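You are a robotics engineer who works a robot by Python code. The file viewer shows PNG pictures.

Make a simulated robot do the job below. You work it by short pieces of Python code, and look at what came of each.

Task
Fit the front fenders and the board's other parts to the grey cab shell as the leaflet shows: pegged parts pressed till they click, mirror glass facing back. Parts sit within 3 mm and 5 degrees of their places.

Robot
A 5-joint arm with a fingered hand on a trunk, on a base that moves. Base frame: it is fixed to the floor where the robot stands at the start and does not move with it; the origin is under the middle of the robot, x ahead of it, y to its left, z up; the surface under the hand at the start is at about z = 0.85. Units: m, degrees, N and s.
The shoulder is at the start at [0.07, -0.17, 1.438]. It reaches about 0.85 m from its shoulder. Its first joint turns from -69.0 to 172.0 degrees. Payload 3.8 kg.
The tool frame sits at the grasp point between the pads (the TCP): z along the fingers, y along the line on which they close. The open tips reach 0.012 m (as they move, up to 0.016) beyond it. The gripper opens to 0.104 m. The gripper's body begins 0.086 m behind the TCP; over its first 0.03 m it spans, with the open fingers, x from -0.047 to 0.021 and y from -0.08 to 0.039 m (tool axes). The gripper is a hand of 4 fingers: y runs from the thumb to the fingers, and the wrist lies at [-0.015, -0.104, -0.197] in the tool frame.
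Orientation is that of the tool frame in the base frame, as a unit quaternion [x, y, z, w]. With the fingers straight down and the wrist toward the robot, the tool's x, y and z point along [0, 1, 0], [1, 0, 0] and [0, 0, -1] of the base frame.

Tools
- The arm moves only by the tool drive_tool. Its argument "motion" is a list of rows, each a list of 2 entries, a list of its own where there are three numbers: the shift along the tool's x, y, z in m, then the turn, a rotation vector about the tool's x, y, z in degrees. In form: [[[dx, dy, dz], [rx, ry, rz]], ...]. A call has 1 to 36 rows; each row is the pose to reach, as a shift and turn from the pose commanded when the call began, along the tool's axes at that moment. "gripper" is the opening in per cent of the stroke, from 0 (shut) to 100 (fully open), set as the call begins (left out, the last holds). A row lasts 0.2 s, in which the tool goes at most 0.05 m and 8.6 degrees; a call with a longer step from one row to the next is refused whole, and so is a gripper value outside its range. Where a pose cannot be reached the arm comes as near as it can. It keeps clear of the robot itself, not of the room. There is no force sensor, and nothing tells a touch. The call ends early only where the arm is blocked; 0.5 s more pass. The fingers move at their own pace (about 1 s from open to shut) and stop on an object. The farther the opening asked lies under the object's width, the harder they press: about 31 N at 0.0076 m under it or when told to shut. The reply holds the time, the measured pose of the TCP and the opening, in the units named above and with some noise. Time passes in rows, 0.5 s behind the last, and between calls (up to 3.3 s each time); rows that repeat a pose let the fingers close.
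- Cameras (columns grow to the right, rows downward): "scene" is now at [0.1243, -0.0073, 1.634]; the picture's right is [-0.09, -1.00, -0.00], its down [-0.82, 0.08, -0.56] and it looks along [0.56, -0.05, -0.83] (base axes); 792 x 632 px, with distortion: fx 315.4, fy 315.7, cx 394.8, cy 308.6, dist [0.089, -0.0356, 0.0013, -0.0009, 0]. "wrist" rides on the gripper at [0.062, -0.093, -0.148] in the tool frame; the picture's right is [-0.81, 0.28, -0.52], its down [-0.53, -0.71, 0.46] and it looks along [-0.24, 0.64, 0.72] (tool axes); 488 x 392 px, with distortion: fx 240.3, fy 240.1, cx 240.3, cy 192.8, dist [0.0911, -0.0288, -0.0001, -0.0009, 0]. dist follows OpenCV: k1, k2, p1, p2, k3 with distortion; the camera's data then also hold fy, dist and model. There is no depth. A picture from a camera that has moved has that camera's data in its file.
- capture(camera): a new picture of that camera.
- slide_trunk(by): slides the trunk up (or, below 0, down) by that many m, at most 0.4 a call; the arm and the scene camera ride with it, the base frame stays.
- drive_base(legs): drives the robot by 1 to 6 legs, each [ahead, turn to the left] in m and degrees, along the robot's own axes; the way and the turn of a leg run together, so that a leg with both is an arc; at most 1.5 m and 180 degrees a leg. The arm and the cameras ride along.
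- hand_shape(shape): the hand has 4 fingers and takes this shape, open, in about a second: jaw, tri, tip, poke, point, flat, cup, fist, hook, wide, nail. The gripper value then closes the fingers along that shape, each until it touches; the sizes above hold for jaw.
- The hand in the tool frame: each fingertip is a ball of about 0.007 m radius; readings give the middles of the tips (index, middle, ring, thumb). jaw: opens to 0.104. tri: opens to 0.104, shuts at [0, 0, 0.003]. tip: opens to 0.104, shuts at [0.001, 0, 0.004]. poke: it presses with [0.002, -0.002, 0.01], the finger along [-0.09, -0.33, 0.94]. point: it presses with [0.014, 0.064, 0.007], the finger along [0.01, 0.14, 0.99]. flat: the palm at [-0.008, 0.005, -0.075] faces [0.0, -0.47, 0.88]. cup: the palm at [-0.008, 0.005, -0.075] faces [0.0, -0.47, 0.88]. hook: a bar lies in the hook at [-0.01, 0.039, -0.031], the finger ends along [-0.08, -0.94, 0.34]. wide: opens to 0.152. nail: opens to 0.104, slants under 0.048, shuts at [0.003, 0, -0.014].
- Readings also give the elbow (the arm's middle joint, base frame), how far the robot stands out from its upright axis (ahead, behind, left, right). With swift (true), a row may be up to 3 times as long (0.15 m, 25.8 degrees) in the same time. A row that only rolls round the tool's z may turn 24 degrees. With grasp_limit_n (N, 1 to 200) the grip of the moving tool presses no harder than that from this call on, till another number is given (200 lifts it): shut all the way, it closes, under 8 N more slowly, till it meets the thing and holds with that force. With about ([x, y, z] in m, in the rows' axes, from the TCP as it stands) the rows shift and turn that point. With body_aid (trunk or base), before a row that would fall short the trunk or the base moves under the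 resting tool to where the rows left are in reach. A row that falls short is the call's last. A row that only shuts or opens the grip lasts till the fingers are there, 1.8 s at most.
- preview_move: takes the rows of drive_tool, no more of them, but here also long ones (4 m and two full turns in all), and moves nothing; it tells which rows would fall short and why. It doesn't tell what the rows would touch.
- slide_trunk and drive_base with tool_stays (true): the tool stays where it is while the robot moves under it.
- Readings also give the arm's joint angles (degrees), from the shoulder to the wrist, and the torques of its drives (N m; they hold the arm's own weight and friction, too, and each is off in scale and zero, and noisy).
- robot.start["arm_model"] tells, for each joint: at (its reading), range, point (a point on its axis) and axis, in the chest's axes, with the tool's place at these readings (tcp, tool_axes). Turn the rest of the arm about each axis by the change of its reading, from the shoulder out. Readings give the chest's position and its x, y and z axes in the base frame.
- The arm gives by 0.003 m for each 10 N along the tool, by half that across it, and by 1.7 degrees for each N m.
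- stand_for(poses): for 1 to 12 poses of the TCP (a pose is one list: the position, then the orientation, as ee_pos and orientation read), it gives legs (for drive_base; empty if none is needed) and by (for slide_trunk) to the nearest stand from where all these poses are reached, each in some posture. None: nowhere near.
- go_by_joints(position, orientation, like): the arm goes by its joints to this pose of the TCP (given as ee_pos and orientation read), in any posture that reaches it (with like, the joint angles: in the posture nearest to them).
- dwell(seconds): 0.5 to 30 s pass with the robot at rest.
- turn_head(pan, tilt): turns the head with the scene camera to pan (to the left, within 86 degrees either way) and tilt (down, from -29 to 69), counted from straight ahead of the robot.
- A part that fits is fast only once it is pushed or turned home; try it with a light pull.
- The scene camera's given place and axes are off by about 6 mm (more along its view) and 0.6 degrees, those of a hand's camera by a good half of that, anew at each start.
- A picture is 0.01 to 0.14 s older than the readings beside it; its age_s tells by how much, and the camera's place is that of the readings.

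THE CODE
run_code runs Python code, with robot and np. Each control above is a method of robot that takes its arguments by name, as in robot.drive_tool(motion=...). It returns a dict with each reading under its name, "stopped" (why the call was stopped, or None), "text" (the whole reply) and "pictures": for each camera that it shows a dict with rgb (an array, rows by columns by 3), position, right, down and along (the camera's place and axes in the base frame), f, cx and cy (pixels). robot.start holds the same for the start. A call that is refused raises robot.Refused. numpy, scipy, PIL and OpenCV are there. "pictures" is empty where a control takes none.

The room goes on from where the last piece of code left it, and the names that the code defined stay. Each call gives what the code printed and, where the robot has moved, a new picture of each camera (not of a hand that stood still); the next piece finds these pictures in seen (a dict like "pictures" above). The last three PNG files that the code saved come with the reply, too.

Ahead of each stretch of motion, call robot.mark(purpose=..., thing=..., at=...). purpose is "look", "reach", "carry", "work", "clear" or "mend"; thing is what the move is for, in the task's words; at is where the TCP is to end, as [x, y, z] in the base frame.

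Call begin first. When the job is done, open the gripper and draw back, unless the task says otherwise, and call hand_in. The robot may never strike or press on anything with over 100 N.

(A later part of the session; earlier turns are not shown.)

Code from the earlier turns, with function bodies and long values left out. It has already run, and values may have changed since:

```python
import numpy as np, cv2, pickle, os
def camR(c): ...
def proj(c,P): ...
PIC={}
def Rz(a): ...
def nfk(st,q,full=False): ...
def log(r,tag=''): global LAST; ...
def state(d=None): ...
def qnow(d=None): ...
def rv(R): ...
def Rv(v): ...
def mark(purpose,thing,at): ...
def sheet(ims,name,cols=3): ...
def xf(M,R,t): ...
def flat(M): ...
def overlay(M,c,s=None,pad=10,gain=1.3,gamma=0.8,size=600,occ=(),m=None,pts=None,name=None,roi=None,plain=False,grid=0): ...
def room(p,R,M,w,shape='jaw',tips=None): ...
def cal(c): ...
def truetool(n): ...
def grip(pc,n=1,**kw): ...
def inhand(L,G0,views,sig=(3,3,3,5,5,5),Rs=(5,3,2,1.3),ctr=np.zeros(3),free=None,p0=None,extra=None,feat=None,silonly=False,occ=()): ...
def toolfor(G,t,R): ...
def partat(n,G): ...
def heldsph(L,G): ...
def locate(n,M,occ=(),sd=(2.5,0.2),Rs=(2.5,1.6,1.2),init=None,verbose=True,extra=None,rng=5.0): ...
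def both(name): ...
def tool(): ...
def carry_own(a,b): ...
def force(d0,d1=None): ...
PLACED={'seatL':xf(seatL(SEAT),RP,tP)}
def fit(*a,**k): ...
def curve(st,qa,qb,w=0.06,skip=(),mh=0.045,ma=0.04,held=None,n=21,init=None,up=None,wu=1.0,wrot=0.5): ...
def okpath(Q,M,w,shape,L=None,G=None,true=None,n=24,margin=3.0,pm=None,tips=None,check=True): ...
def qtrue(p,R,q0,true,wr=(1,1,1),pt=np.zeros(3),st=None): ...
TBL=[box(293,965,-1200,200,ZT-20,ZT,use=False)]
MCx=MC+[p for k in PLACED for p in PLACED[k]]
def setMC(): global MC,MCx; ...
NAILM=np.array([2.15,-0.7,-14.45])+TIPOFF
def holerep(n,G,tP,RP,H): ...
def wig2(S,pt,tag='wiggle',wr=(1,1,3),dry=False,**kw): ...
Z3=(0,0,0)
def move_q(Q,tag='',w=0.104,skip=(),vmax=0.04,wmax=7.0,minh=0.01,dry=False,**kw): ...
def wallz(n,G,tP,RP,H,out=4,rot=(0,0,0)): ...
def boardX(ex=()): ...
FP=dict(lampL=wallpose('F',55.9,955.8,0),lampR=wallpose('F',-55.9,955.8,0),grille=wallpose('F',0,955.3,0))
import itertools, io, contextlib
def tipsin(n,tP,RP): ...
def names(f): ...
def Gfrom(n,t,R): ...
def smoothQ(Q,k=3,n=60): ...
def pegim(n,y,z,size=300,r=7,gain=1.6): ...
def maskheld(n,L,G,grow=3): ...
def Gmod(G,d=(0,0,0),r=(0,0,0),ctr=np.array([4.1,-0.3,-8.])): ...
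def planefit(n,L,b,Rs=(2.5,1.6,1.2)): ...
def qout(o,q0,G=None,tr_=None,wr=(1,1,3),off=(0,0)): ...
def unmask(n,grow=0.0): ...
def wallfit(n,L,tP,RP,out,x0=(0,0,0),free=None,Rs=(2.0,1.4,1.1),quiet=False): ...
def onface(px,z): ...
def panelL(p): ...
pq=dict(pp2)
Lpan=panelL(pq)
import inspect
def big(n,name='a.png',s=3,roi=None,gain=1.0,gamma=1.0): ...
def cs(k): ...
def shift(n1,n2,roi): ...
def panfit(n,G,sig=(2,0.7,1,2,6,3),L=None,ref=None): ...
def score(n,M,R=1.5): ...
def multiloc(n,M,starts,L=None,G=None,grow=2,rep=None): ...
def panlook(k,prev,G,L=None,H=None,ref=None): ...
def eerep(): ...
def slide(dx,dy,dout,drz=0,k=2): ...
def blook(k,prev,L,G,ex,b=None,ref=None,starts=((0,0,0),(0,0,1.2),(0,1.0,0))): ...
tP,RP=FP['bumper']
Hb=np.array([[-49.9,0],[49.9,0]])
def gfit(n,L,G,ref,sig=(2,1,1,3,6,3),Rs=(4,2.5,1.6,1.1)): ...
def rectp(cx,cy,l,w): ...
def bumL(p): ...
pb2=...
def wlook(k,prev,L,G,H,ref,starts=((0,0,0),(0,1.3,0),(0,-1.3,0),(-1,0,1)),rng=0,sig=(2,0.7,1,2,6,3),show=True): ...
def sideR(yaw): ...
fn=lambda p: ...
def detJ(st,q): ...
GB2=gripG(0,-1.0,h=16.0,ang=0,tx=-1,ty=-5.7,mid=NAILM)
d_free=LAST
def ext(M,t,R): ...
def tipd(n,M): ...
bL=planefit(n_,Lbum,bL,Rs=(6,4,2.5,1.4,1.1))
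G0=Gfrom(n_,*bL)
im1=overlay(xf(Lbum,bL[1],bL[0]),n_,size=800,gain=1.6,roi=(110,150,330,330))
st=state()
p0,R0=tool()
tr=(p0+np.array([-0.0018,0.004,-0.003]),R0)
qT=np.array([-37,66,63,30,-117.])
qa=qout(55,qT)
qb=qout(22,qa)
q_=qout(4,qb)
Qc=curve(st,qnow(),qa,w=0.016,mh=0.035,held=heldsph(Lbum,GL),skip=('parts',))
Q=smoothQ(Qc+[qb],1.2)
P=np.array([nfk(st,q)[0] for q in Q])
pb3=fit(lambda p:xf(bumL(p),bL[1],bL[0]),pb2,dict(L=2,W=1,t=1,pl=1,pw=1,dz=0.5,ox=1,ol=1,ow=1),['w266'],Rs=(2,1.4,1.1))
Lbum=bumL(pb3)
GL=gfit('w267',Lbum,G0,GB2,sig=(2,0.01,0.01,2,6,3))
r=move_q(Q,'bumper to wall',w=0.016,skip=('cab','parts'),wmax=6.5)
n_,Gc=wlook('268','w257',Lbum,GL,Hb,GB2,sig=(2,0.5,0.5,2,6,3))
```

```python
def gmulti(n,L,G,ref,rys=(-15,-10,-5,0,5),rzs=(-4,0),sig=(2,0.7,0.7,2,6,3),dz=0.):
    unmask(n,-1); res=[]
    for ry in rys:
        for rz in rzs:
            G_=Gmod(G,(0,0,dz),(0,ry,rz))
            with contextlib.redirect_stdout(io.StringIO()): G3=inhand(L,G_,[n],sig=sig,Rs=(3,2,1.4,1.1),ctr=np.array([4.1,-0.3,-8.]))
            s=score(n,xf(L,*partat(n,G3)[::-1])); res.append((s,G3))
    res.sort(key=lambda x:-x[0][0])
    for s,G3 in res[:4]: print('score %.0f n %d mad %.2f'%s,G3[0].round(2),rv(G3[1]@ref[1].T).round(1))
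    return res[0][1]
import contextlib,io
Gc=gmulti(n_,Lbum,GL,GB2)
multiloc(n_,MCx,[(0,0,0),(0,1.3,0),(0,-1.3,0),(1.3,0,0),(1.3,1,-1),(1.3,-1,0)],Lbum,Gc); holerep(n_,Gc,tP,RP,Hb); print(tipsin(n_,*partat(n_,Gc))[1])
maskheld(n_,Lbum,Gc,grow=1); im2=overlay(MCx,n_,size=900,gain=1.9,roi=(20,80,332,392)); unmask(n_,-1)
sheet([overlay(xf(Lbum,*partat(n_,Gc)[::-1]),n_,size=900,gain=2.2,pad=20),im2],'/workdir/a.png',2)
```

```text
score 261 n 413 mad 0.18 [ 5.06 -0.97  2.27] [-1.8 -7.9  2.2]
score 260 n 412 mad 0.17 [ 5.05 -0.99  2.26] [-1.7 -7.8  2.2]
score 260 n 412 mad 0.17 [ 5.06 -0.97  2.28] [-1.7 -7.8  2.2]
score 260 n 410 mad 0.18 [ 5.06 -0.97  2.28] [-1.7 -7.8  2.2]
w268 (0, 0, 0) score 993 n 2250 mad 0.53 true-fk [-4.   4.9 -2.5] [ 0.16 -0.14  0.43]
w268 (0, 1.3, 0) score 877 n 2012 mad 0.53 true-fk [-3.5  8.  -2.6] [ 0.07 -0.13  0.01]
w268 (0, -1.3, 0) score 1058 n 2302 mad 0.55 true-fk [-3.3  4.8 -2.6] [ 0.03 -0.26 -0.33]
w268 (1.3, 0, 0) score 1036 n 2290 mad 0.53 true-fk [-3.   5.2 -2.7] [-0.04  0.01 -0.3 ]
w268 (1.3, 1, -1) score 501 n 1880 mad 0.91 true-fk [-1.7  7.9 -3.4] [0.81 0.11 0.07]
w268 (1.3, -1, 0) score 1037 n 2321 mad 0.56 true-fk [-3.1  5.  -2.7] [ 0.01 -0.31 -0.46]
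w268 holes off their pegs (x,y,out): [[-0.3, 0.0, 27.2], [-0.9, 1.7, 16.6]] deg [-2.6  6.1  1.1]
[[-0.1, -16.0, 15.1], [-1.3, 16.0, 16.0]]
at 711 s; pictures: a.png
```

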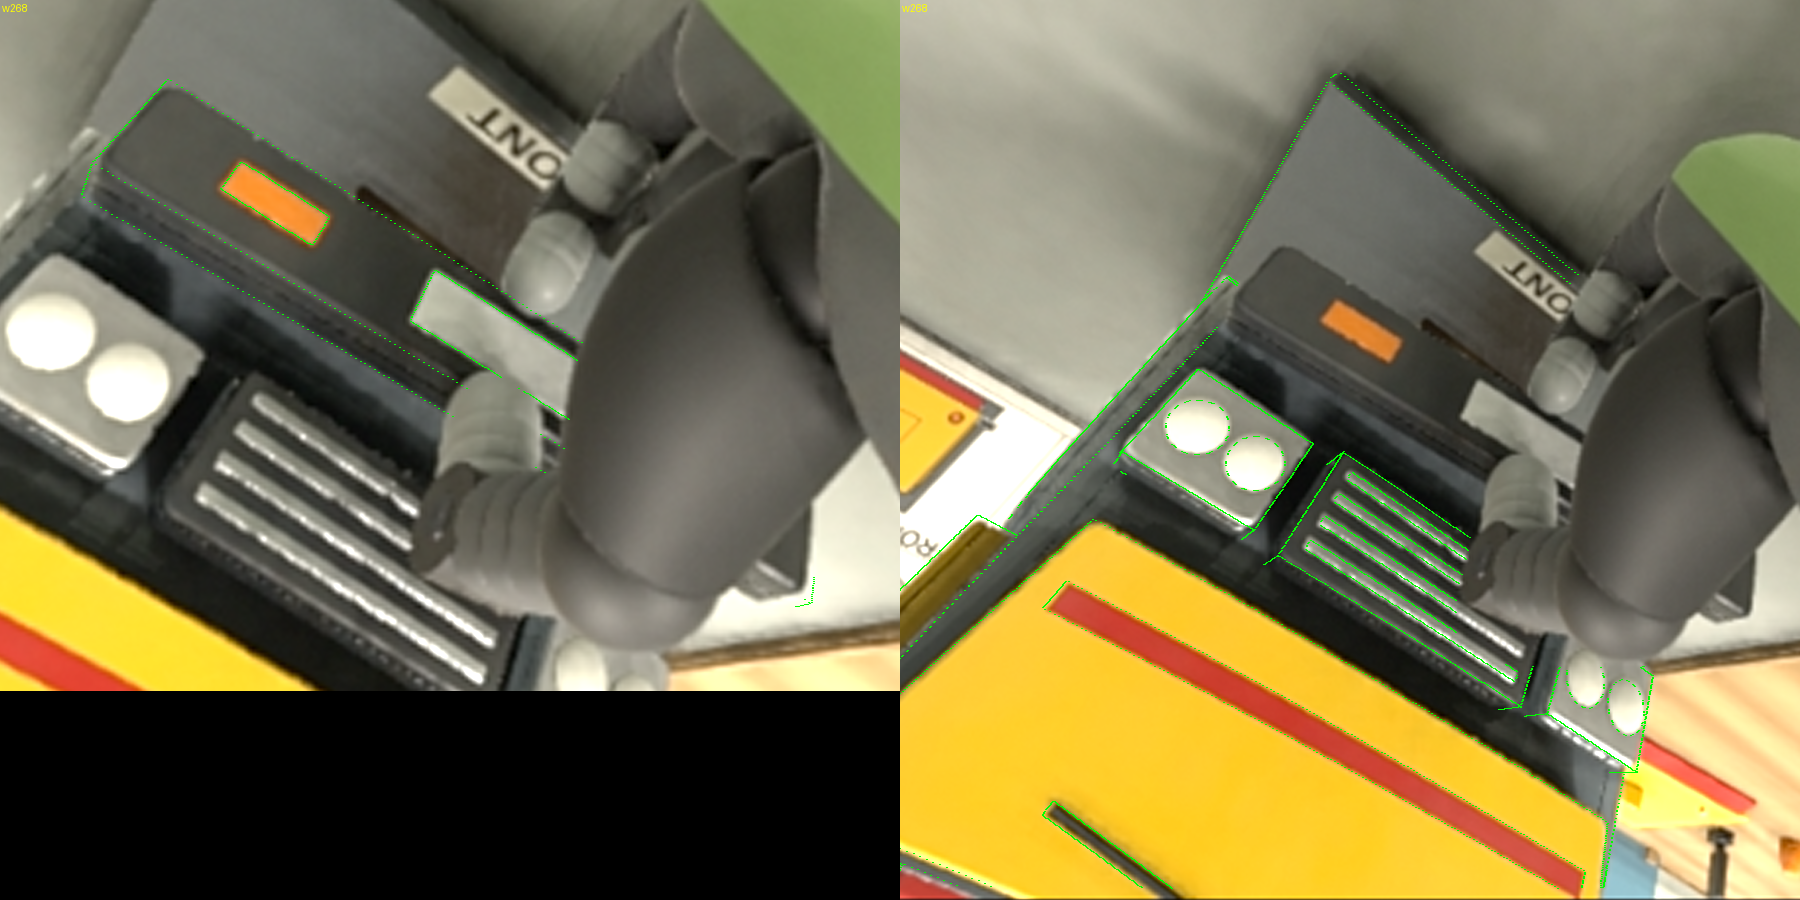

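```python
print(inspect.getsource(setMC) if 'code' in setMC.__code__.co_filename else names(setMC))
FR=['lampL','lampR','grille','panel']; MC0=[m for m in MCx if not any(any(m is x for x in PLACED[k]) for k in FR)]; print(len(MCx),len(MC0))
P0={k:list(PLACED[k]) for k in FR}
def frontM(p):
    M=list(MC0)
    for k in FR[:3]: M+=xf(P0[k],np.eye(3),RP@np.array([p[k+'x'],p[k+'y'],p[k+'o']]))
    q_=dict(pq); 
    for kk in ('x0','x1','x2','x3','sl','sy','sw','H','t'): q_[kk]=p[kk]
    return M+xf(panelL(q_),RP@Rz(p['pr']),FP['panel'][0]+RP@np.array([p['px'],p['py'],0]))
p0_={k+a:0. for k in FR[:3] for a in 'xyo'}; p0_.update(px=-0.2,py=-1.6,pr=0.); p0_.update({kk:pq[kk] for kk in ('x0','x1','x2','x3','sl','sy','sw','H','t')})
sg={k:0.5 for k in p0_}; sg.update(px=1,py=1,sl=2,x0=1,x1=1,x2=1,x3=1,pr=0.3)
VW=['w257','w268','w252','w235']
unmask('w257',0); maskheld('w268',Lbum,Gc,grow=1.5); unmask('w252',0); unmask('w235',0)
pf_=fit(lambda p,cam:frontM(p) if cam['name']!='w235' else frontM(p)[:-len(Lpan)],p0_,sg,VW,Rs=(3,2,1.5,1.2,1.0),own=np.array([2.0]*3+[0.25]*3))
sheet([overlay(M,c,size=800,gain=1.9,roi=(20,80,332,392)) for M,c in zip(fit.Ms[:2],fit.cams[:2])],'/workdir/a.png',2)
```

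```text
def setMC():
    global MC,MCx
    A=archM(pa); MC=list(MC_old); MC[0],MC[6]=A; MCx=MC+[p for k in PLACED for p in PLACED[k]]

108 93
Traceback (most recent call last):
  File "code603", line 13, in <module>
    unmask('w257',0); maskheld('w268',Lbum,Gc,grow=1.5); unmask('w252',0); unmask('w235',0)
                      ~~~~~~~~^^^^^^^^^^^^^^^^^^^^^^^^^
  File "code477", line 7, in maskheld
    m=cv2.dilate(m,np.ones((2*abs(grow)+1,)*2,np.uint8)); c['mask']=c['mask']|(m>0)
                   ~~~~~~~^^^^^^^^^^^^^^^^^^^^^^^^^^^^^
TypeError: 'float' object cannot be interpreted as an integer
at 711 s; pictures: none, as the robot has not moved
```

```python
unmask('w257',0); maskheld('w268',Lbum,Gc,grow=2); unmask('w252',0); unmask('w235',0)
pf_=fit(lambda p,cam:frontM(p) if cam['name']!='w235' else frontM(p)[:-len(Lpan)],p0_,sg,VW,Rs=(3,2,1.5,1.2,1.0),own=np.array([2.0]*3+[0.25]*3))
ownf=fit.own.copy()
sheet([overlay(M,c,size=800,gain=1.9,roi=(20,80,332,392)) for M,c in zip(fit.Ms[:2],fit.cams[:2])],'/workdir/a.png',2)
```

```text
lampLx=0.25(0.28) lampLy=-1.38(0.16) lampLo=0.01(0.35) lampRx=0.05(0.03) lampRy=-0.74(0.09) lampRo=-0.22(0.15) grillex=0.17(0.08) grilley=-0.53(0.07) grilleo=-0.20(0.10) px=-1.01(0.08) py=-2.28(0.04) pr=0.33(0.02) x0=-65.73(0.14) x1=66.00(0.09) x2=72.01(0.09) x3=-71.08(0.21) sl=124.08(0.17) sy=-10.54(0.02) sw=5.00(0.02) H=46.78(0.05) t=7.77(0.08)
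   w257:n1919/0.29 w268:n1736/0.28 w252:n2831/0.28 w235:n2257/0.40
   own w257 [ 1.98  0.34  1.02  0.11 -0.57 -0.08]
   own w268 [ 0.88  1.19  0.6   0.38 -0.27 -0.1 ]
   own w252 [ 0.16 -0.03 -0.12  0.01 -0.03  0.02]
   own w235 [ 0.16  0.06  0.    0.01 -0.03  0.02]
at 711 s; pictures: a.png
```

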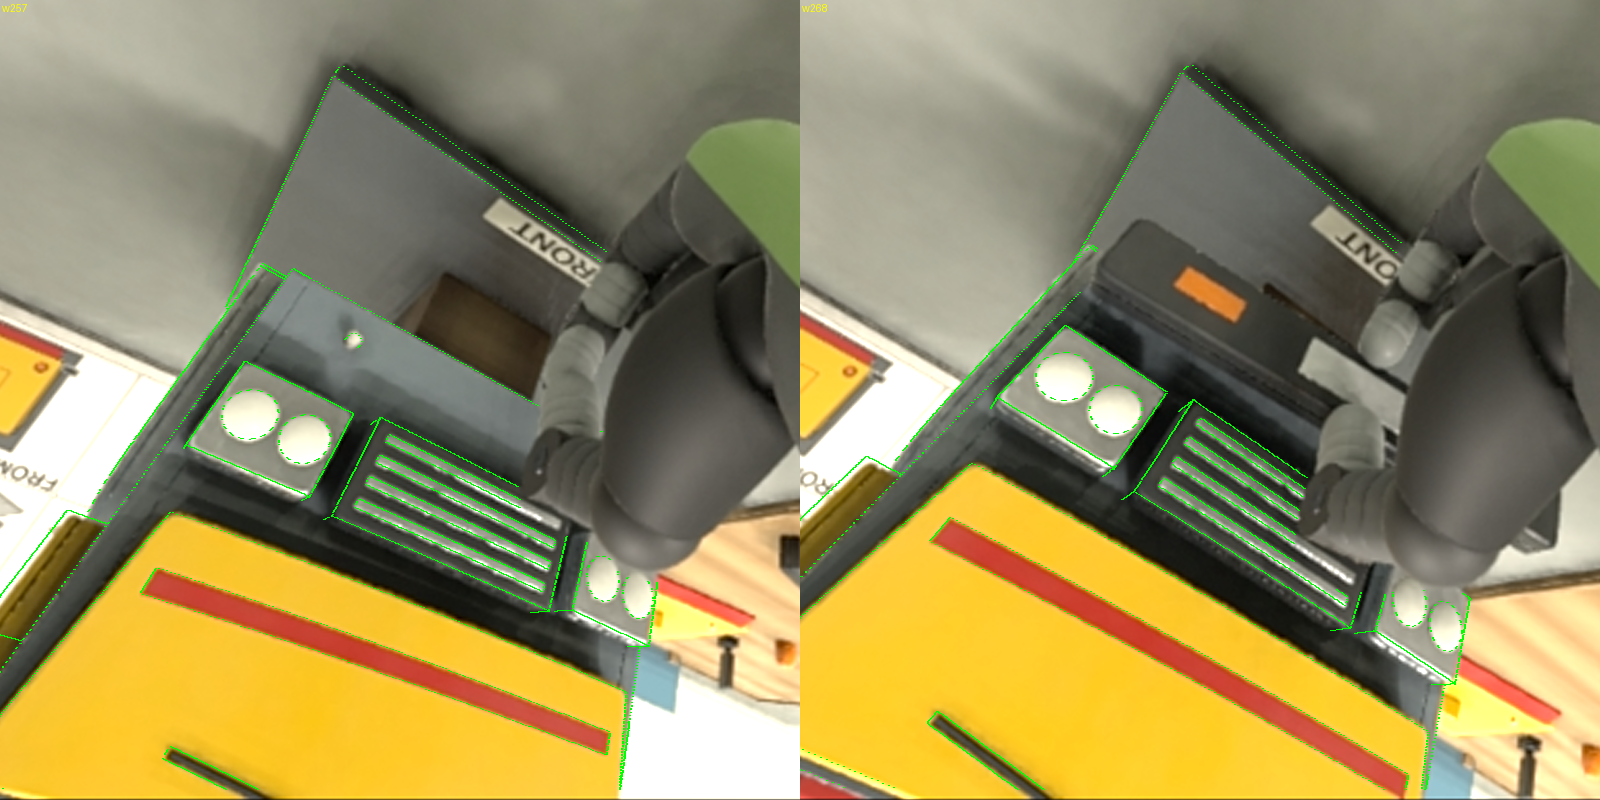

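```python
for k in FR[:3]: PLACED[k]=xf(P0[k],np.eye(3),RP@np.array([pf_[k+'x'],pf_[k+'y'],pf_[k+'o']]))
PLACED['panel']=frontM(pf_)[-len(Lpan):]; setMC()
for n,o in zip(VW,ownf): PIC[n]['own']=PIC[n]['own']+o
multiloc('w257',MCx,[(0,0,0)]); multiloc('w268',MCx,[(0,0,0)],Lbum,Gc)
def farcorner(n):
    m=PIC[n]['mask'].astype(np.uint8); cv2.fillPoly(m,[np.array([(294,293),(303,283),(313,272),(325,272),(325,305),(294,305)])],0); PIC[n]['mask']=m>0
def gfit2(n,L,G,ref,sig=(2,0.5,0.5,2,6,3),Rs=(3,2,1.4,1.1)):
    unmask(n,-1.0); farcorner(n); G3=inhand(L,G,[n],sig=sig,Rs=Rs,ctr=np.array([4.1,-0.3,-8.])); print(G3[0].round(2),rv(G3[1]@ref[1].T).round(1),tipsin(n,*partat(n,G3))[1]); return G3
Gc2=gfit2('w268',Lbum,Gc,GB2,sig=(2,1.5,1.5,2,6,3)); holerep('w268',Gc2,tP,RP,Hb); holerep('w268',Gc,tP,RP,Hb)
sheet([pegim('w257',-49.9,921.8,size=500),overlay(xf(Lbum,*partat('w268',Gc2)[::-1]),'w268',size=500,gain=2.2,roi=(285,265,330,310)),overlay(xf(Lbum,*partat('w268',Gc2)[::-1]),'w268',size=500,gain=2.5,roi=(128,158,203,233))],'/workdir/a.png',3)
```

```text
w257 (0, 0, 0) score 1071 n 2349 mad 0.50 true-fk [-1.   6.2 -3.6] [-0.37  0.03 -0.58]
w268 (0, 0, 0) score 943 n 1986 mad 0.50 true-fk [-2.4  7.9 -3.3] [-0.33  0.2  -0.46]
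tx=-0.06(0.05) ty=0.49(0.10) tz=0.71(0.15) rx=0.08(0.30) ry=0.81(0.14) rz=-0.59(0.10)
   w268:n452/0.20
[ 5.13 -0.51  2.96] [-1.7 -7.   1.6] [[-0.2, -15.5, 15.8], [-1.0, 16.4, 16.7]]
w268 holes off their pegs (x,y,out): [[-3.4, -1.9, 24.9], [-3.9, 1.4, 15.8]] deg [-3.   5.2  2. ]
w268 holes off their pegs (x,y,out): [[-3.4, -0.9, 26.2], [-4.0, 1.4, 15.8]] deg [-3.1  6.   1.4]
at 711 s; pictures: a.png
```

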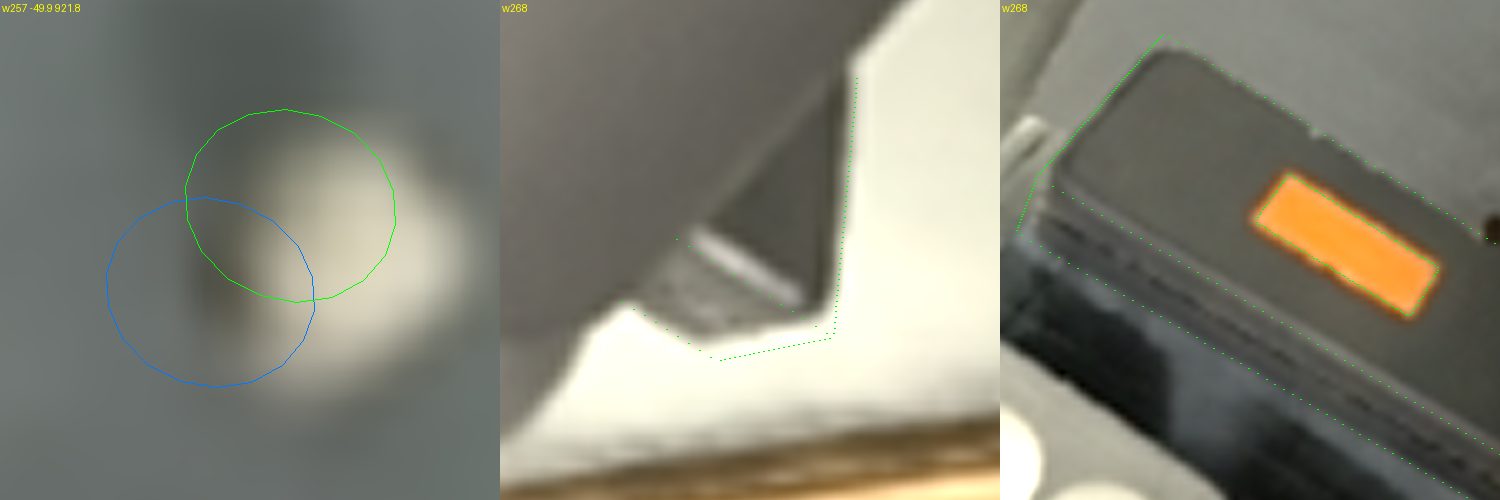

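```python
for k in FR: PLACED[k]=P0[k]
setMC(); MNP=[m for m in MCx if not any(m is x for x in PLACED['panel'])]
def maskM(n,M,grow=2):
    c=cal(n); m=np.zeros(c['mask'].shape,np.uint8)
    uv=proj(c,flat(M)[0]/1000); cv2.fillConvexPoly(m,cv2.convexHull(uv.round().astype(np.int32)),1); m=cv2.dilate(m,np.ones((2*grow+1,)*2,np.uint8)); PIC[n]['mask']=PIC[n]['mask']|(m>0)
def multi2(n,M,starts,prep,Rs=(2.0,1.5,1.2,1.0)):
    o0=PIC[n]['own'].copy(); res=[]
    for d in starts:
        PIC[n]['own']=o0.copy(); prep(n)
        ini=o0.copy(); ini[:3]+=camR(PIC[n]).T@np.array(d,float)
        locate(n,M,init=ini,rng=0,Rs=Rs,verbose=False); s=score(n,M); p,R=truetool(n); pf,Rf=nfk(state(PIC[n]['read']),qnow(PIC[n]['read']))
        print(n,d,'score %.0f n %d mad %.2f'%s,'true-fk',((p-pf)*1000).round(1),rv(R@Rf.T).round(2)); res.append((s[0],PIC[n]['own'].copy()))
    PIC[n]['own']=max(res,key=lambda x:x[0])[1]; return res
for n,o in zip(VW[2:],ownf[2:]): PIC[n]['own']=PIC[n]['own']-o
def prep(n): unmask(n,0); maskM(n,PLACED['panel'],3)
res=multi2('w257',MNP,[(0,0,0),(0,-1.3,0),(0,-2.5,0),(-1,-2.5,0.5),(0,-3.5,0),(-1.5,-1.3,1)],prep)
prep('w257')
sheet([pegim('w257',-49.9,921.8,size=800),overlay(MNP,'w257',size=800,gain=2.0,roi=(20,80,332,392))],'/workdir/a.png',2)
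```

```text
w257 (0, 0, 0) score 600 n 1571 mad 0.58 true-fk [-1.6  8.2 -2.9] [0.14 0.3  0.13]
w257 (0, -1.3, 0) score 581 n 1579 mad 0.57 true-fk [-3.2  6.4 -2.5] [0.23 0.03 0.61]
w257 (0, -2.5, 0) score 657 n 1737 mad 0.55 true-fk [-0.   5.8 -3.4] [-0.44  0.97 -0.52]
w257 (-1, -2.5, 0.5) score 564 n 1630 mad 0.69 true-fk [-2.7  5.8 -2.6] [-0.57  0.16 -0.27]
w257 (0, -3.5, 0) score 896 n 1852 mad 0.48 true-fk [-1.6  4.2 -3. ] [-0.43  0.25 -0.57]
w257 (-1.5, -1.3, 1) score 584 n 1574 mad 0.62 true-fk [-3.4  6.3 -2.3] [0.04 0.11 0.5 ]
at 711 s; pictures: a.png
```

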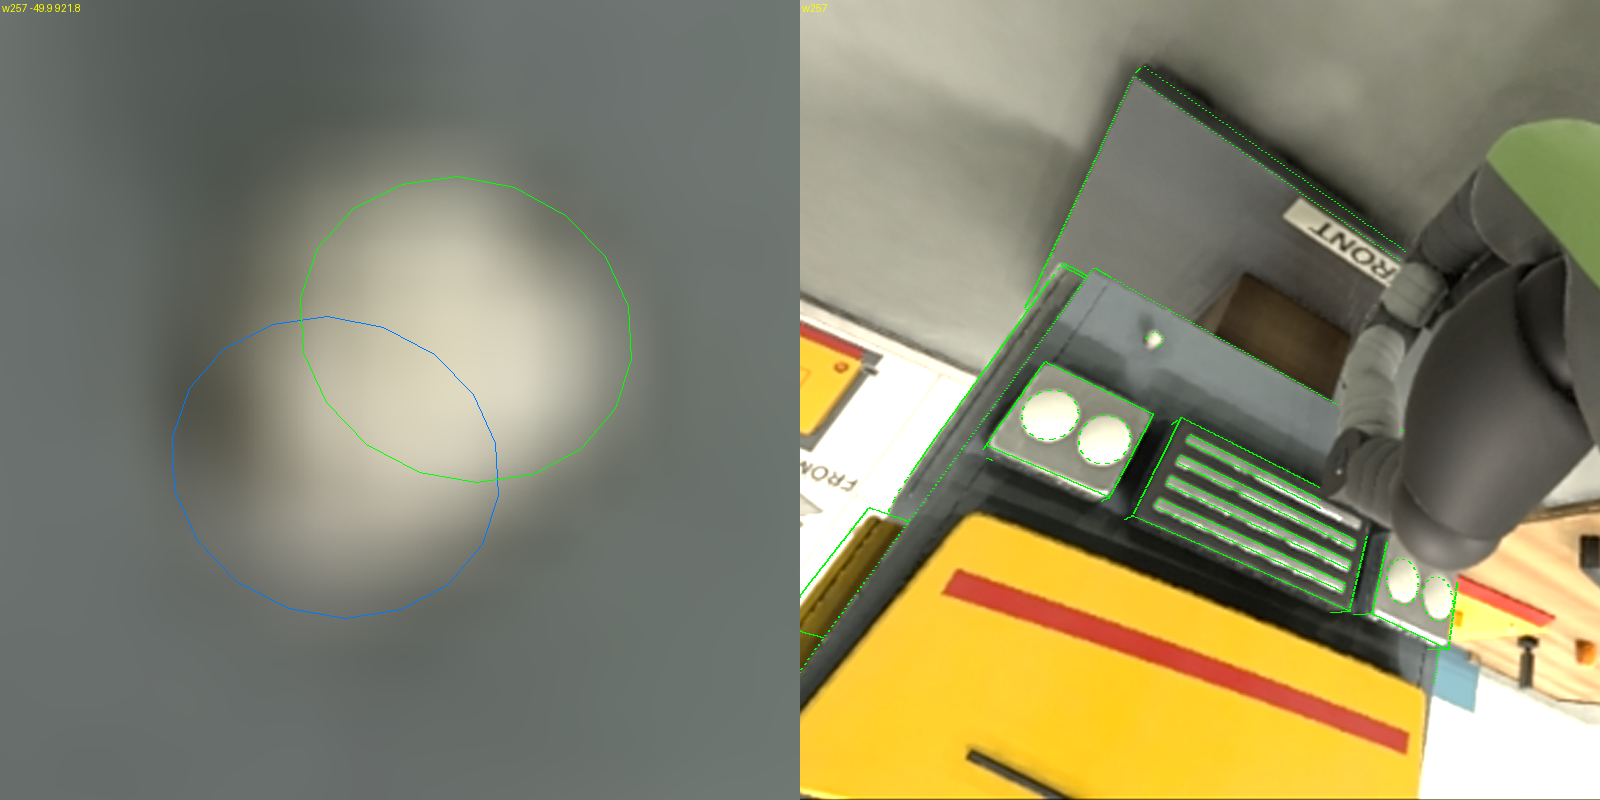

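```python
unmask('w257',0)
pf_=fit(lambda p:frontM(p)[len(MC0):],p0_,sg,['w257'],Rs=(3,2,1.5,1.2,1.0))
MF=frontM(pf_)[len(MC0):]; print(score('w257',MF))
def prepB(n): maskheld(n,Lbum,Gc,grow=2)
PIC['w268']['own']=carry_own('w257','w268')
res=multi2('w268',MF,[(0,0,0),(0,1.3,0),(0,-1.3,0),(-1.3,0,0),(-1.3,1,0.5)],prepB,Rs=(3,2,1.5,1.2,1.0))
holerep('w268',Gc2,tP,RP,Hb); holerep('w268',Gc,tP,RP,Hb)
prepB('w268'); overlay(MF+MC0,'w268',size=1000,gain=2.0,roi=(20,80,332,392),name='/workdir/a.png')
```

```text
lampLx=-0.01(0.26) lampLy=-1.16(0.14) lampLo=0.08(0.36) lampRx=0.05(0.05) lampRy=-0.24(0.12) lampRo=-0.29(0.33) grillex=-0.02(0.14) grilley=-0.12(0.09) grilleo=-0.18(0.27) px=-1.03(0.13) py=-1.73(0.03) pr=0.38(0.02) x0=-65.50(0.26) x1=66.02(0.14) x2=72.00(0.15) x3=-72.10(0.58) sl=124.00(0.28) sy=-10.51(0.05) sw=4.99(0.03) H=46.64(0.12) t=8.00(0.29)
   w257:n1408/0.26
(1254.9650009078182, 1989, np.float64(0.27473590477209736))
w268 (0, 0, 0) score 1130 n 1863 mad 0.29 true-fk [-3.1  5.  -2.6] [-0.36  0.08 -0.32]
w268 (0, 1.3, 0) score 1135 n 1869 mad 0.29 true-fk [-3.1  5.  -2.6] [-0.36  0.07 -0.33]
w268 (0, -1.3, 0) score 1044 n 1874 mad 0.34 true-fk [-3.2  4.6 -2.6] [-0.29  0.02 -0.06]
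w268 (-1.3, 0, 0) score 1133 n 1869 mad 0.28 true-fk [-3.1  5.  -2.6] [-0.36  0.07 -0.32]
w268 (-1.3, 1, 0.5) score 1135 n 1869 mad 0.28 true-fk [-3.1  5.  -2.6] [-0.36  0.08 -0.33]
w268 holes off their pegs (x,y,out): [[-0.5, -1.3, 25.7], [-1.0, 2.1, 16.4]] deg [-2.8  5.3  2.1]
w268 holes off their pegs (x,y,out): [[-0.5, -0.2, 27.0], [-1.1, 2.1, 16.4]] deg [-3.   6.1  1.5]
at 711 s; pictures: a.png
```

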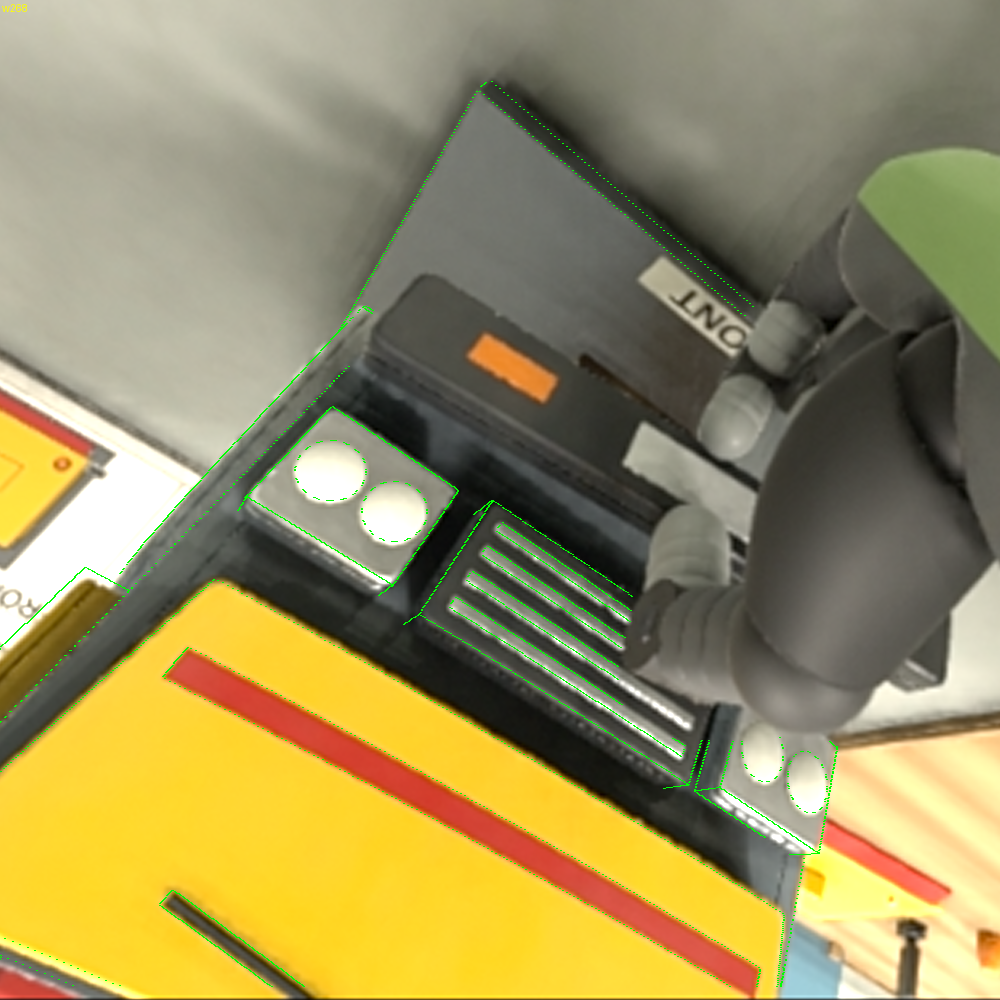

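```python
for k in FR[:3]: PLACED[k]=xf(P0[k],np.eye(3),RP@np.array([pf_[k+'x'],pf_[k+'y'],pf_[k+'o']]))
PLACED['panel']=frontM(pf_)[-len(Lpan):]; setMC()
GL=Gmod(Gc,(0,0,0),(0,0.4,-0.3)); n_='w268'; tr=truetool(n_)
for rx in (0,2,4): wallz(n_,GL,tP,RP,Hb,out=3,rot=(rx,0,0))
def qo(o,q0,rx=0,off=(0,0),wr=(1,1,3),G=None):
    G=GL if G is None else G; p,R=toolfor(G,tP+RP@np.array([off[0],off[1],o],float),RP@Rv([rx,0,0])); q=qtrue(p,R,q0,tr,wr=wr,pt=G[0]/1000); return q,p,R
for o_ in (9,3,2,1,0):
    q,p,R=qo(o_,qnow(),rx=1.5); print(o_,q.round(1),qtrue.err.round(1),room(p*1000,R,MCx,15,'nail',tips=LAST['fingertips']))
```

```text
left now [-0.1  0.2 -0. ] trunk for square 1.3666 (now 1.3656) [ -33.8   61.8   66.1   19.  -116.9]
left now [-0.5  1.1 -0.1] trunk for square 1.3704 (now 1.3656) [ -31.5   59.6   63.6   21.3 -119.3]
left now [-0.8  1.8 -0.1] trunk for square 1.3742 (now 1.3656) [ -29.3   57.5   61.    23.8 -121.5]
9 [ -34.1   61.9   64.2   23.  -118.1] [-0.9 -2.2  0.1] {'index': 17.0, 'middle': 21.7, 'ring': 27.0, 'thumb': 7.8, 'palm': 62.8, 'wrist': 103.9, 'cam': 141.2}
3 [ -33.    61.2   64.7   21.2 -118. ] [-0.4 -0.9  0.1] {'index': 11.1, 'middle': 19.8, 'ring': 24.8, 'thumb': 2.1, 'palm': 57.5, 'wrist': 97.9, 'cam': 135.2}
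2 [ -32.8   61.1   64.8   20.9 -118. ] [-0.3 -0.6  0. ] {'index': 10.1, 'middle': 19.6, 'ring': 24.5, 'thumb': 1.2, 'palm': 56.6, 'wrist': 96.9, 'cam': 134.2}
1 [ -32.6   61.    64.8   20.6 -118. ] [-0.2 -0.4  0. ] {'index': 9.1, 'middle': 19.5, 'ring': 24.3, 'thumb': 0.3, 'palm': 55.7, 'wrist': 95.9, 'cam': 133.2}
0 [ -32.4   60.9   64.9   20.4 -118.1] [-0.1 -0.2  0. ] {'index': 8.1, 'middle': 19.3, 'ring': 24.1, 'thumb': -0.6, 'palm': 54.9, 'wrist': 94.9, 'cam': 132.2}
at 711 s; pictures: none, as the robot has not moved
```

```python
qa=qo(16,qnow(),rx=1.5)[0]; qb=qo(8.5,qa,rx=1.5)[0]; print(qtrue.err)
Q=smoothQ([qa,qb],4); okpath(Q,MCx+TBL,15,'nail',Lbum,GL,true=tr,margin=1.0)
r=move_q(Q,'bumper near',w=0.016,skip=('cab',),vmax=0.02,wmax=4); assert not r['stopped']; d_free=LAST
def bumlook(k,prev,G,sig=(2,0.4,0.4,2,6,3)):
    both(k); n='w'+k; PIC[n]['own']=carry_own(prev,n); G3=gfit2(n,Lbum,G,GB2,sig=sig)
    multi2(n,MF,[(0,0,0),(0,1,0),(0,-1,0)],lambda n:maskheld(n,Lbum,G3,grow=2),Rs=(3,2,1.5,1.2,1.0)); holerep(n,G3,tP,RP,Hb)
    p_,R_=truetool(n); print('tool',((p_*1000-tP)@RP).round(1),'tips',tipsin(n,tP,RP)[1],room(p_*1000,R_,MCx,15,'nail',tips=LAST['fingertips'])); unmask(n,-1); farcorner(n)
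    overlay(xf(Lbum,*partat(n,G3)[::-1])+MF,n,size=1000,gain=2.2,roi=(90,130,340,380),name='/workdir/a.png'); return n,G3
n_,Gc=bumlook('269','w268',GL)
```

```text
[-0.8667 -2.0852  0.1299]
room {'index': (17.6, 1.0), 'middle': (22.3, 1.0), 'thumb': (7.9, 1.0), 'part': (5.8, 1.0)} qm 27.5
[3] rows {'hand': 0.028, 'at': 0.99, 'arm': 0.07, 'self': 0.268, 'qm': 27.5} every row is in reach
t 712.1 stop None | st [0.0236 0.0186 2.2157 1.3646] q [ -34.3   62.2   64.3   23.  -117.8] 
  tcp [ 0.4122 -0.5916  0.923 ] y [ 0.0258 -0.0232 -0.9994] z [0.9997 0.0032 0.0257] w 0.0148 nail
tx=-0.05(0.05) ty=0.39(0.10) tz=0.56(0.14) rx=-0.05(0.30) ry=0.43(0.14) rz=-0.36(0.10)
   w269:n425/0.22
[ 5.15 -0.58  2.81] [-1.9 -7.   1.6] [[-0.2, -15.6, 15.6], [-1.0, 16.3, 16.6]]
w269 (0, 0, 0) score 1059 n 1767 mad 0.29 true-fk [-2.3  5.6 -3.7] [-0.4   0.11 -0.4 ]
w269 (0, 1, 0) score 1065 n 1775 mad 0.29 true-fk [-2.4  5.6 -3.7] [-0.4   0.13 -0.39]
w269 (0, -1, 0) score 1055 n 1767 mad 0.29 true-fk [-2.3  5.6 -3.7] [-0.4   0.12 -0.39]
w269 holes off their pegs (x,y,out): [[-0.0, -1.1, 9.0], [-0.1, -0.6, 5.8]] deg [0.4 1.8 0.3]
tool [-5.1 -1.7 10.2] tips [[0.3, -16.6, 22.9], [-0.5, 15.3, 24.1]] {'index': 16.3, 'middle': 21.8, 'ring': 27.5, 'thumb': 6.6, 'palm': 64.1, 'wrist': 102.8, 'cam': 136.3}
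at 712 s; pictures: scene, wrist, a.png
```

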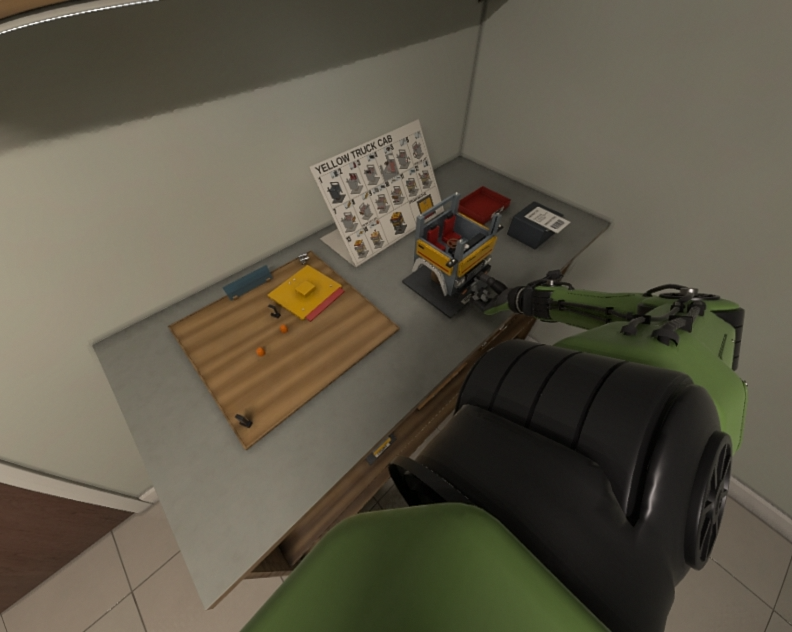

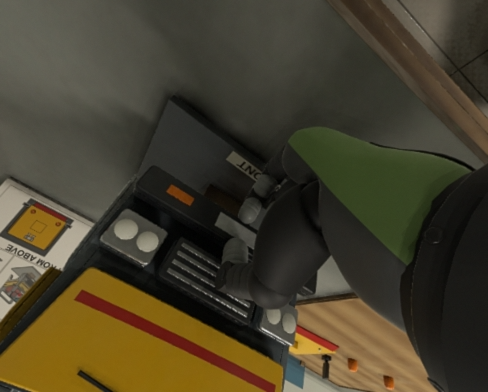

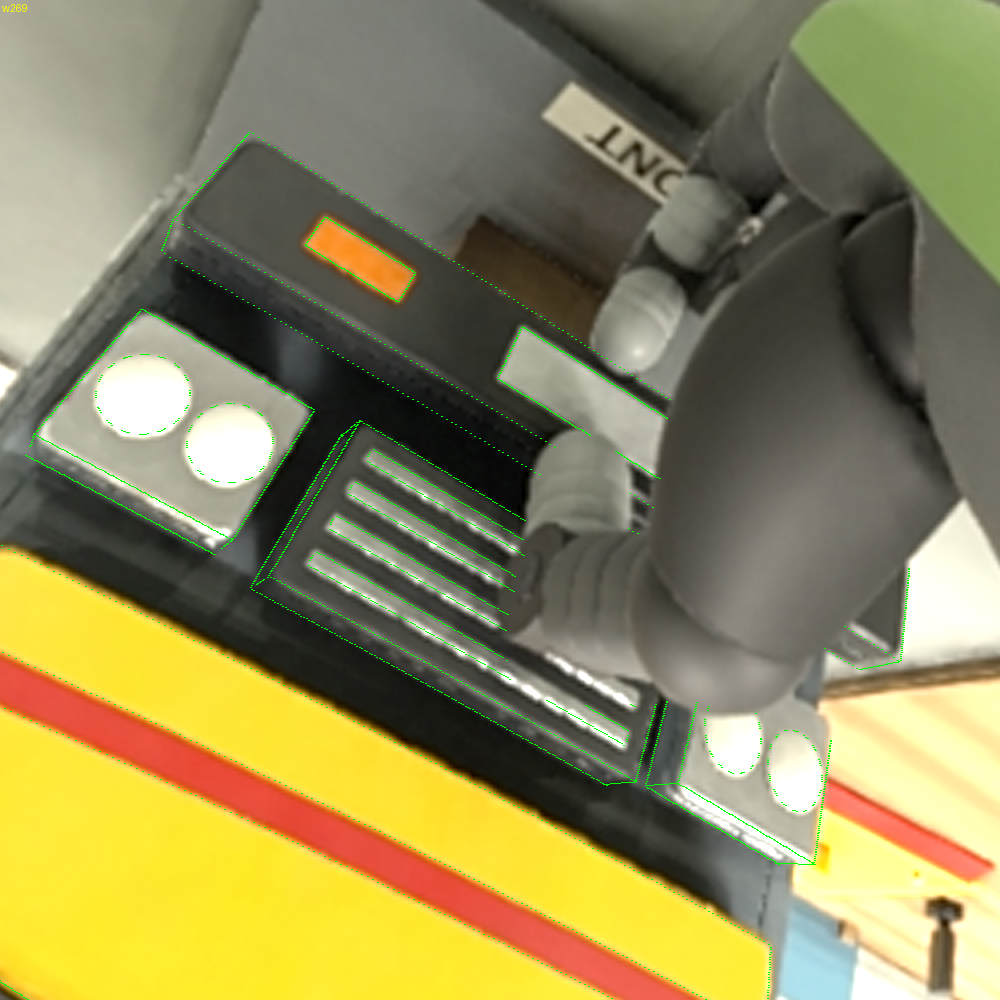

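```python
GL=Gc; ptl=GL[0]/1000; nrm=RP[:,2]; mark('work','bumper',toolfor(GL,tP,RP)[0])
cor=RP@np.array([-0.1,0.5,0]); rz=RP@np.array([0,0,-0.3])
r=wig2([(cor-nrm*2,rz),(cor-nrm*4,rz),(cor-nrm*6,rz)],ptl,tag='insert'); assert not r['stopped']; eerep()
n_,Gc=bumlook('270','w269',GL)
```

```text
planned turn [ 0.26 -0.63 -1.28] shift [6.  0.  0.5]
insert went [ 5.6 -0.3  0.4] [ 0.34 -0.35 -1.31] w 0.0148 None
ee [0.9 2.8 1.4] force [2.  0.1 0.3]
tx=-0.05(0.05) ty=-0.08(0.11) tz=-0.00(0.15) rx=-0.72(0.32) ry=0.56(0.14) rz=-0.57(0.10)
   w270:n390/0.21
[ 5.2  -0.54  2.8 ] [-2.6 -6.4  1. ] [[-0.2, -15.8, 15.4], [-0.7, 16.2, 16.8]]
w270 (0, 0, 0) score 1027 n 1711 mad 0.30 true-fk [-2.3  5.5 -3.5] [-0.41  0.09 -0.38]
w270 (0, 1, 0) score 1025 n 1704 mad 0.30 true-fk [-2.3  5.5 -3.5] [-0.4   0.09 -0.38]
w270 (0, -1, 0) score 1027 n 1707 mad 0.30 true-fk [-2.3  5.5 -3.5] [-0.4   0.1  -0.36]
w270 holes off their pegs (x,y,out): [[0.4, -0.8, 1.6], [0.4, 0.0, 1.8]] deg [ 0.1 -0.1  0.5]
tool [-4.9 -1.1  4.4] tips [[0.2, -16.2, 17.1], [-0.5, 15.8, 18.5]] {'index': 10.5, 'middle': 20.2, 'ring': 25.5, 'thumb': 1.2, 'palm': 58.3, 'wrist': 97.0, 'cam': 132.5}
at 714 s; pictures: scene, wrist, a.png
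```

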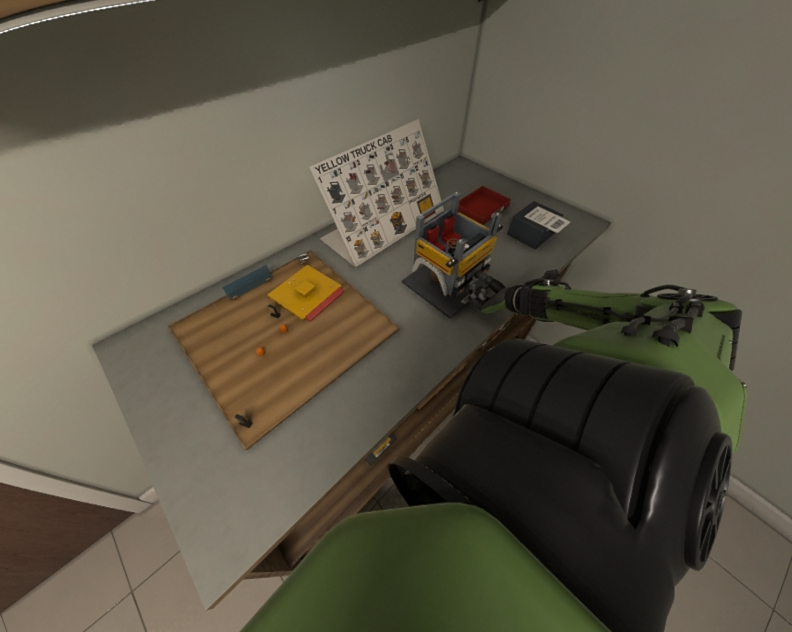

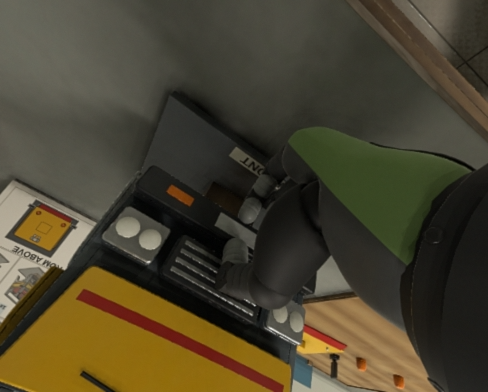

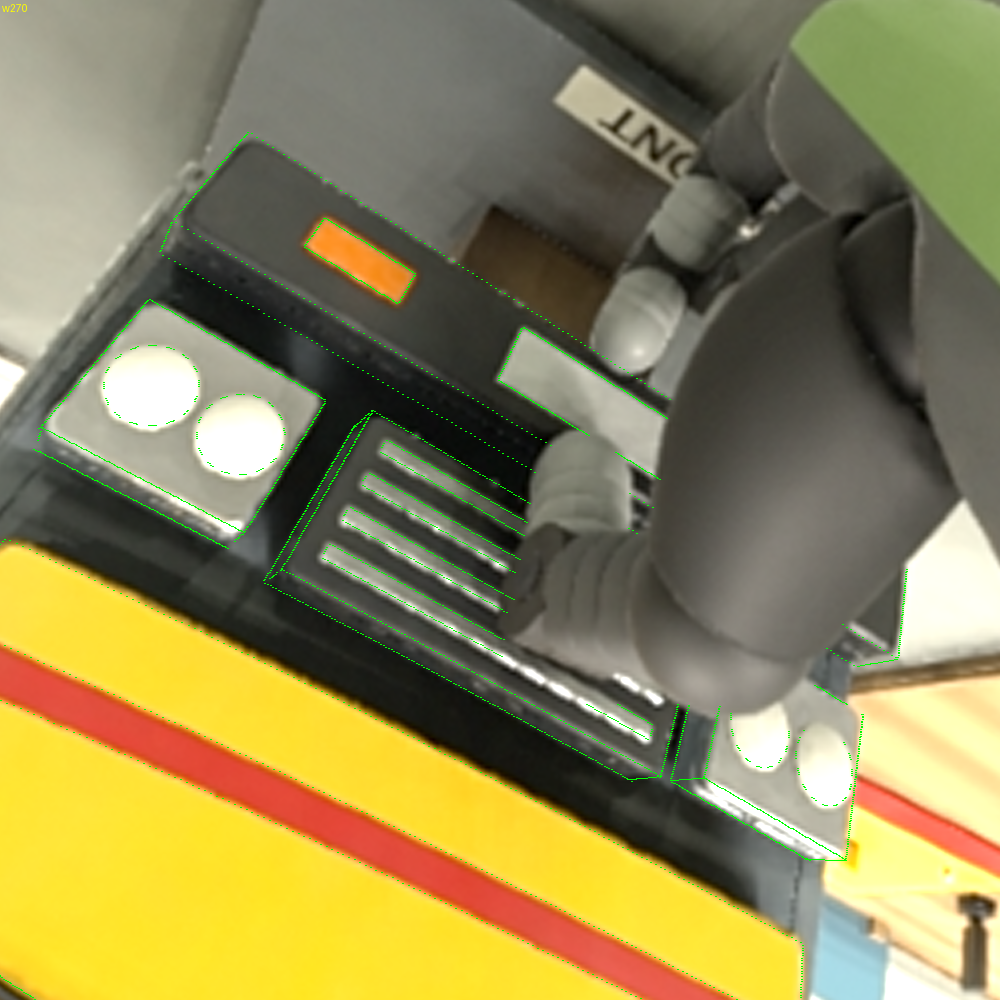

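```python
slide(0,0.6,-4.5,0)
n_,Gc=bumlook('271','w270',Gc,sig=(2,1,1,2,6,3)); print(LAST['fingertips'])
```

```text
planned turn [-0.03 -0.45 -0.82] shift [ 4.5 -0.   0.6]
slide went [ 0.9 -0.1 -1.4] [-0.17 -0.45 -1.26] w 0.0154 None
ee [ 0.7  1.6 -0.5] force [10.2  1.2 -2.7]
tx=0.09(0.05) ty=0.05(0.11) tz=-0.13(0.15) rx=-0.84(0.32) ry=-1.06(0.15) rz=0.04(0.10)
   w271:n388/0.19
[ 5.09 -0.34  2.69] [-3.5 -7.5  1.1] [[-0.3, -15.9, 15.8], [-0.9, 16.1, 16.9]]
w271 (0, 0, 0) score 1055 n 1733 mad 0.30 true-fk [-1.7  5.7 -2.2] [-0.38  0.07 -0.3 ]
w271 (0, 1, 0) score 1050 n 1728 mad 0.30 true-fk [-1.7  5.7 -2.2] [-0.38  0.07 -0.3 ]
w271 (0, -1, 0) score 1052 n 1731 mad 0.30 true-fk [-1.7  5.7 -2.2] [-0.38  0.06 -0.3 ]
w271 holes off their pegs (x,y,out): [[0.1, -1.3, 0.2], [0.1, -0.2, 0.5]] deg [-0.3 -0.2  0.6]
tool [-5.1 -1.3  2.8] tips [[-0.1, -16.6, 16.2], [-1.0, 15.5, 17.1]] {'index': 9.7, 'middle': 19.5, 'ring': 24.4, 'thumb': 0.1, 'palm': 55.7, 'wrist': 95.4, 'cam': 132.9}
[[0.0033, 0.0148, -0.0143], [-0.0078, -0.0011, -0.0593], [-0.0247, -0.0044, -0.0645], [0.0033, -0.0173, -0.014]]
at 714 s; pictures: scene, wrist, a.png
```

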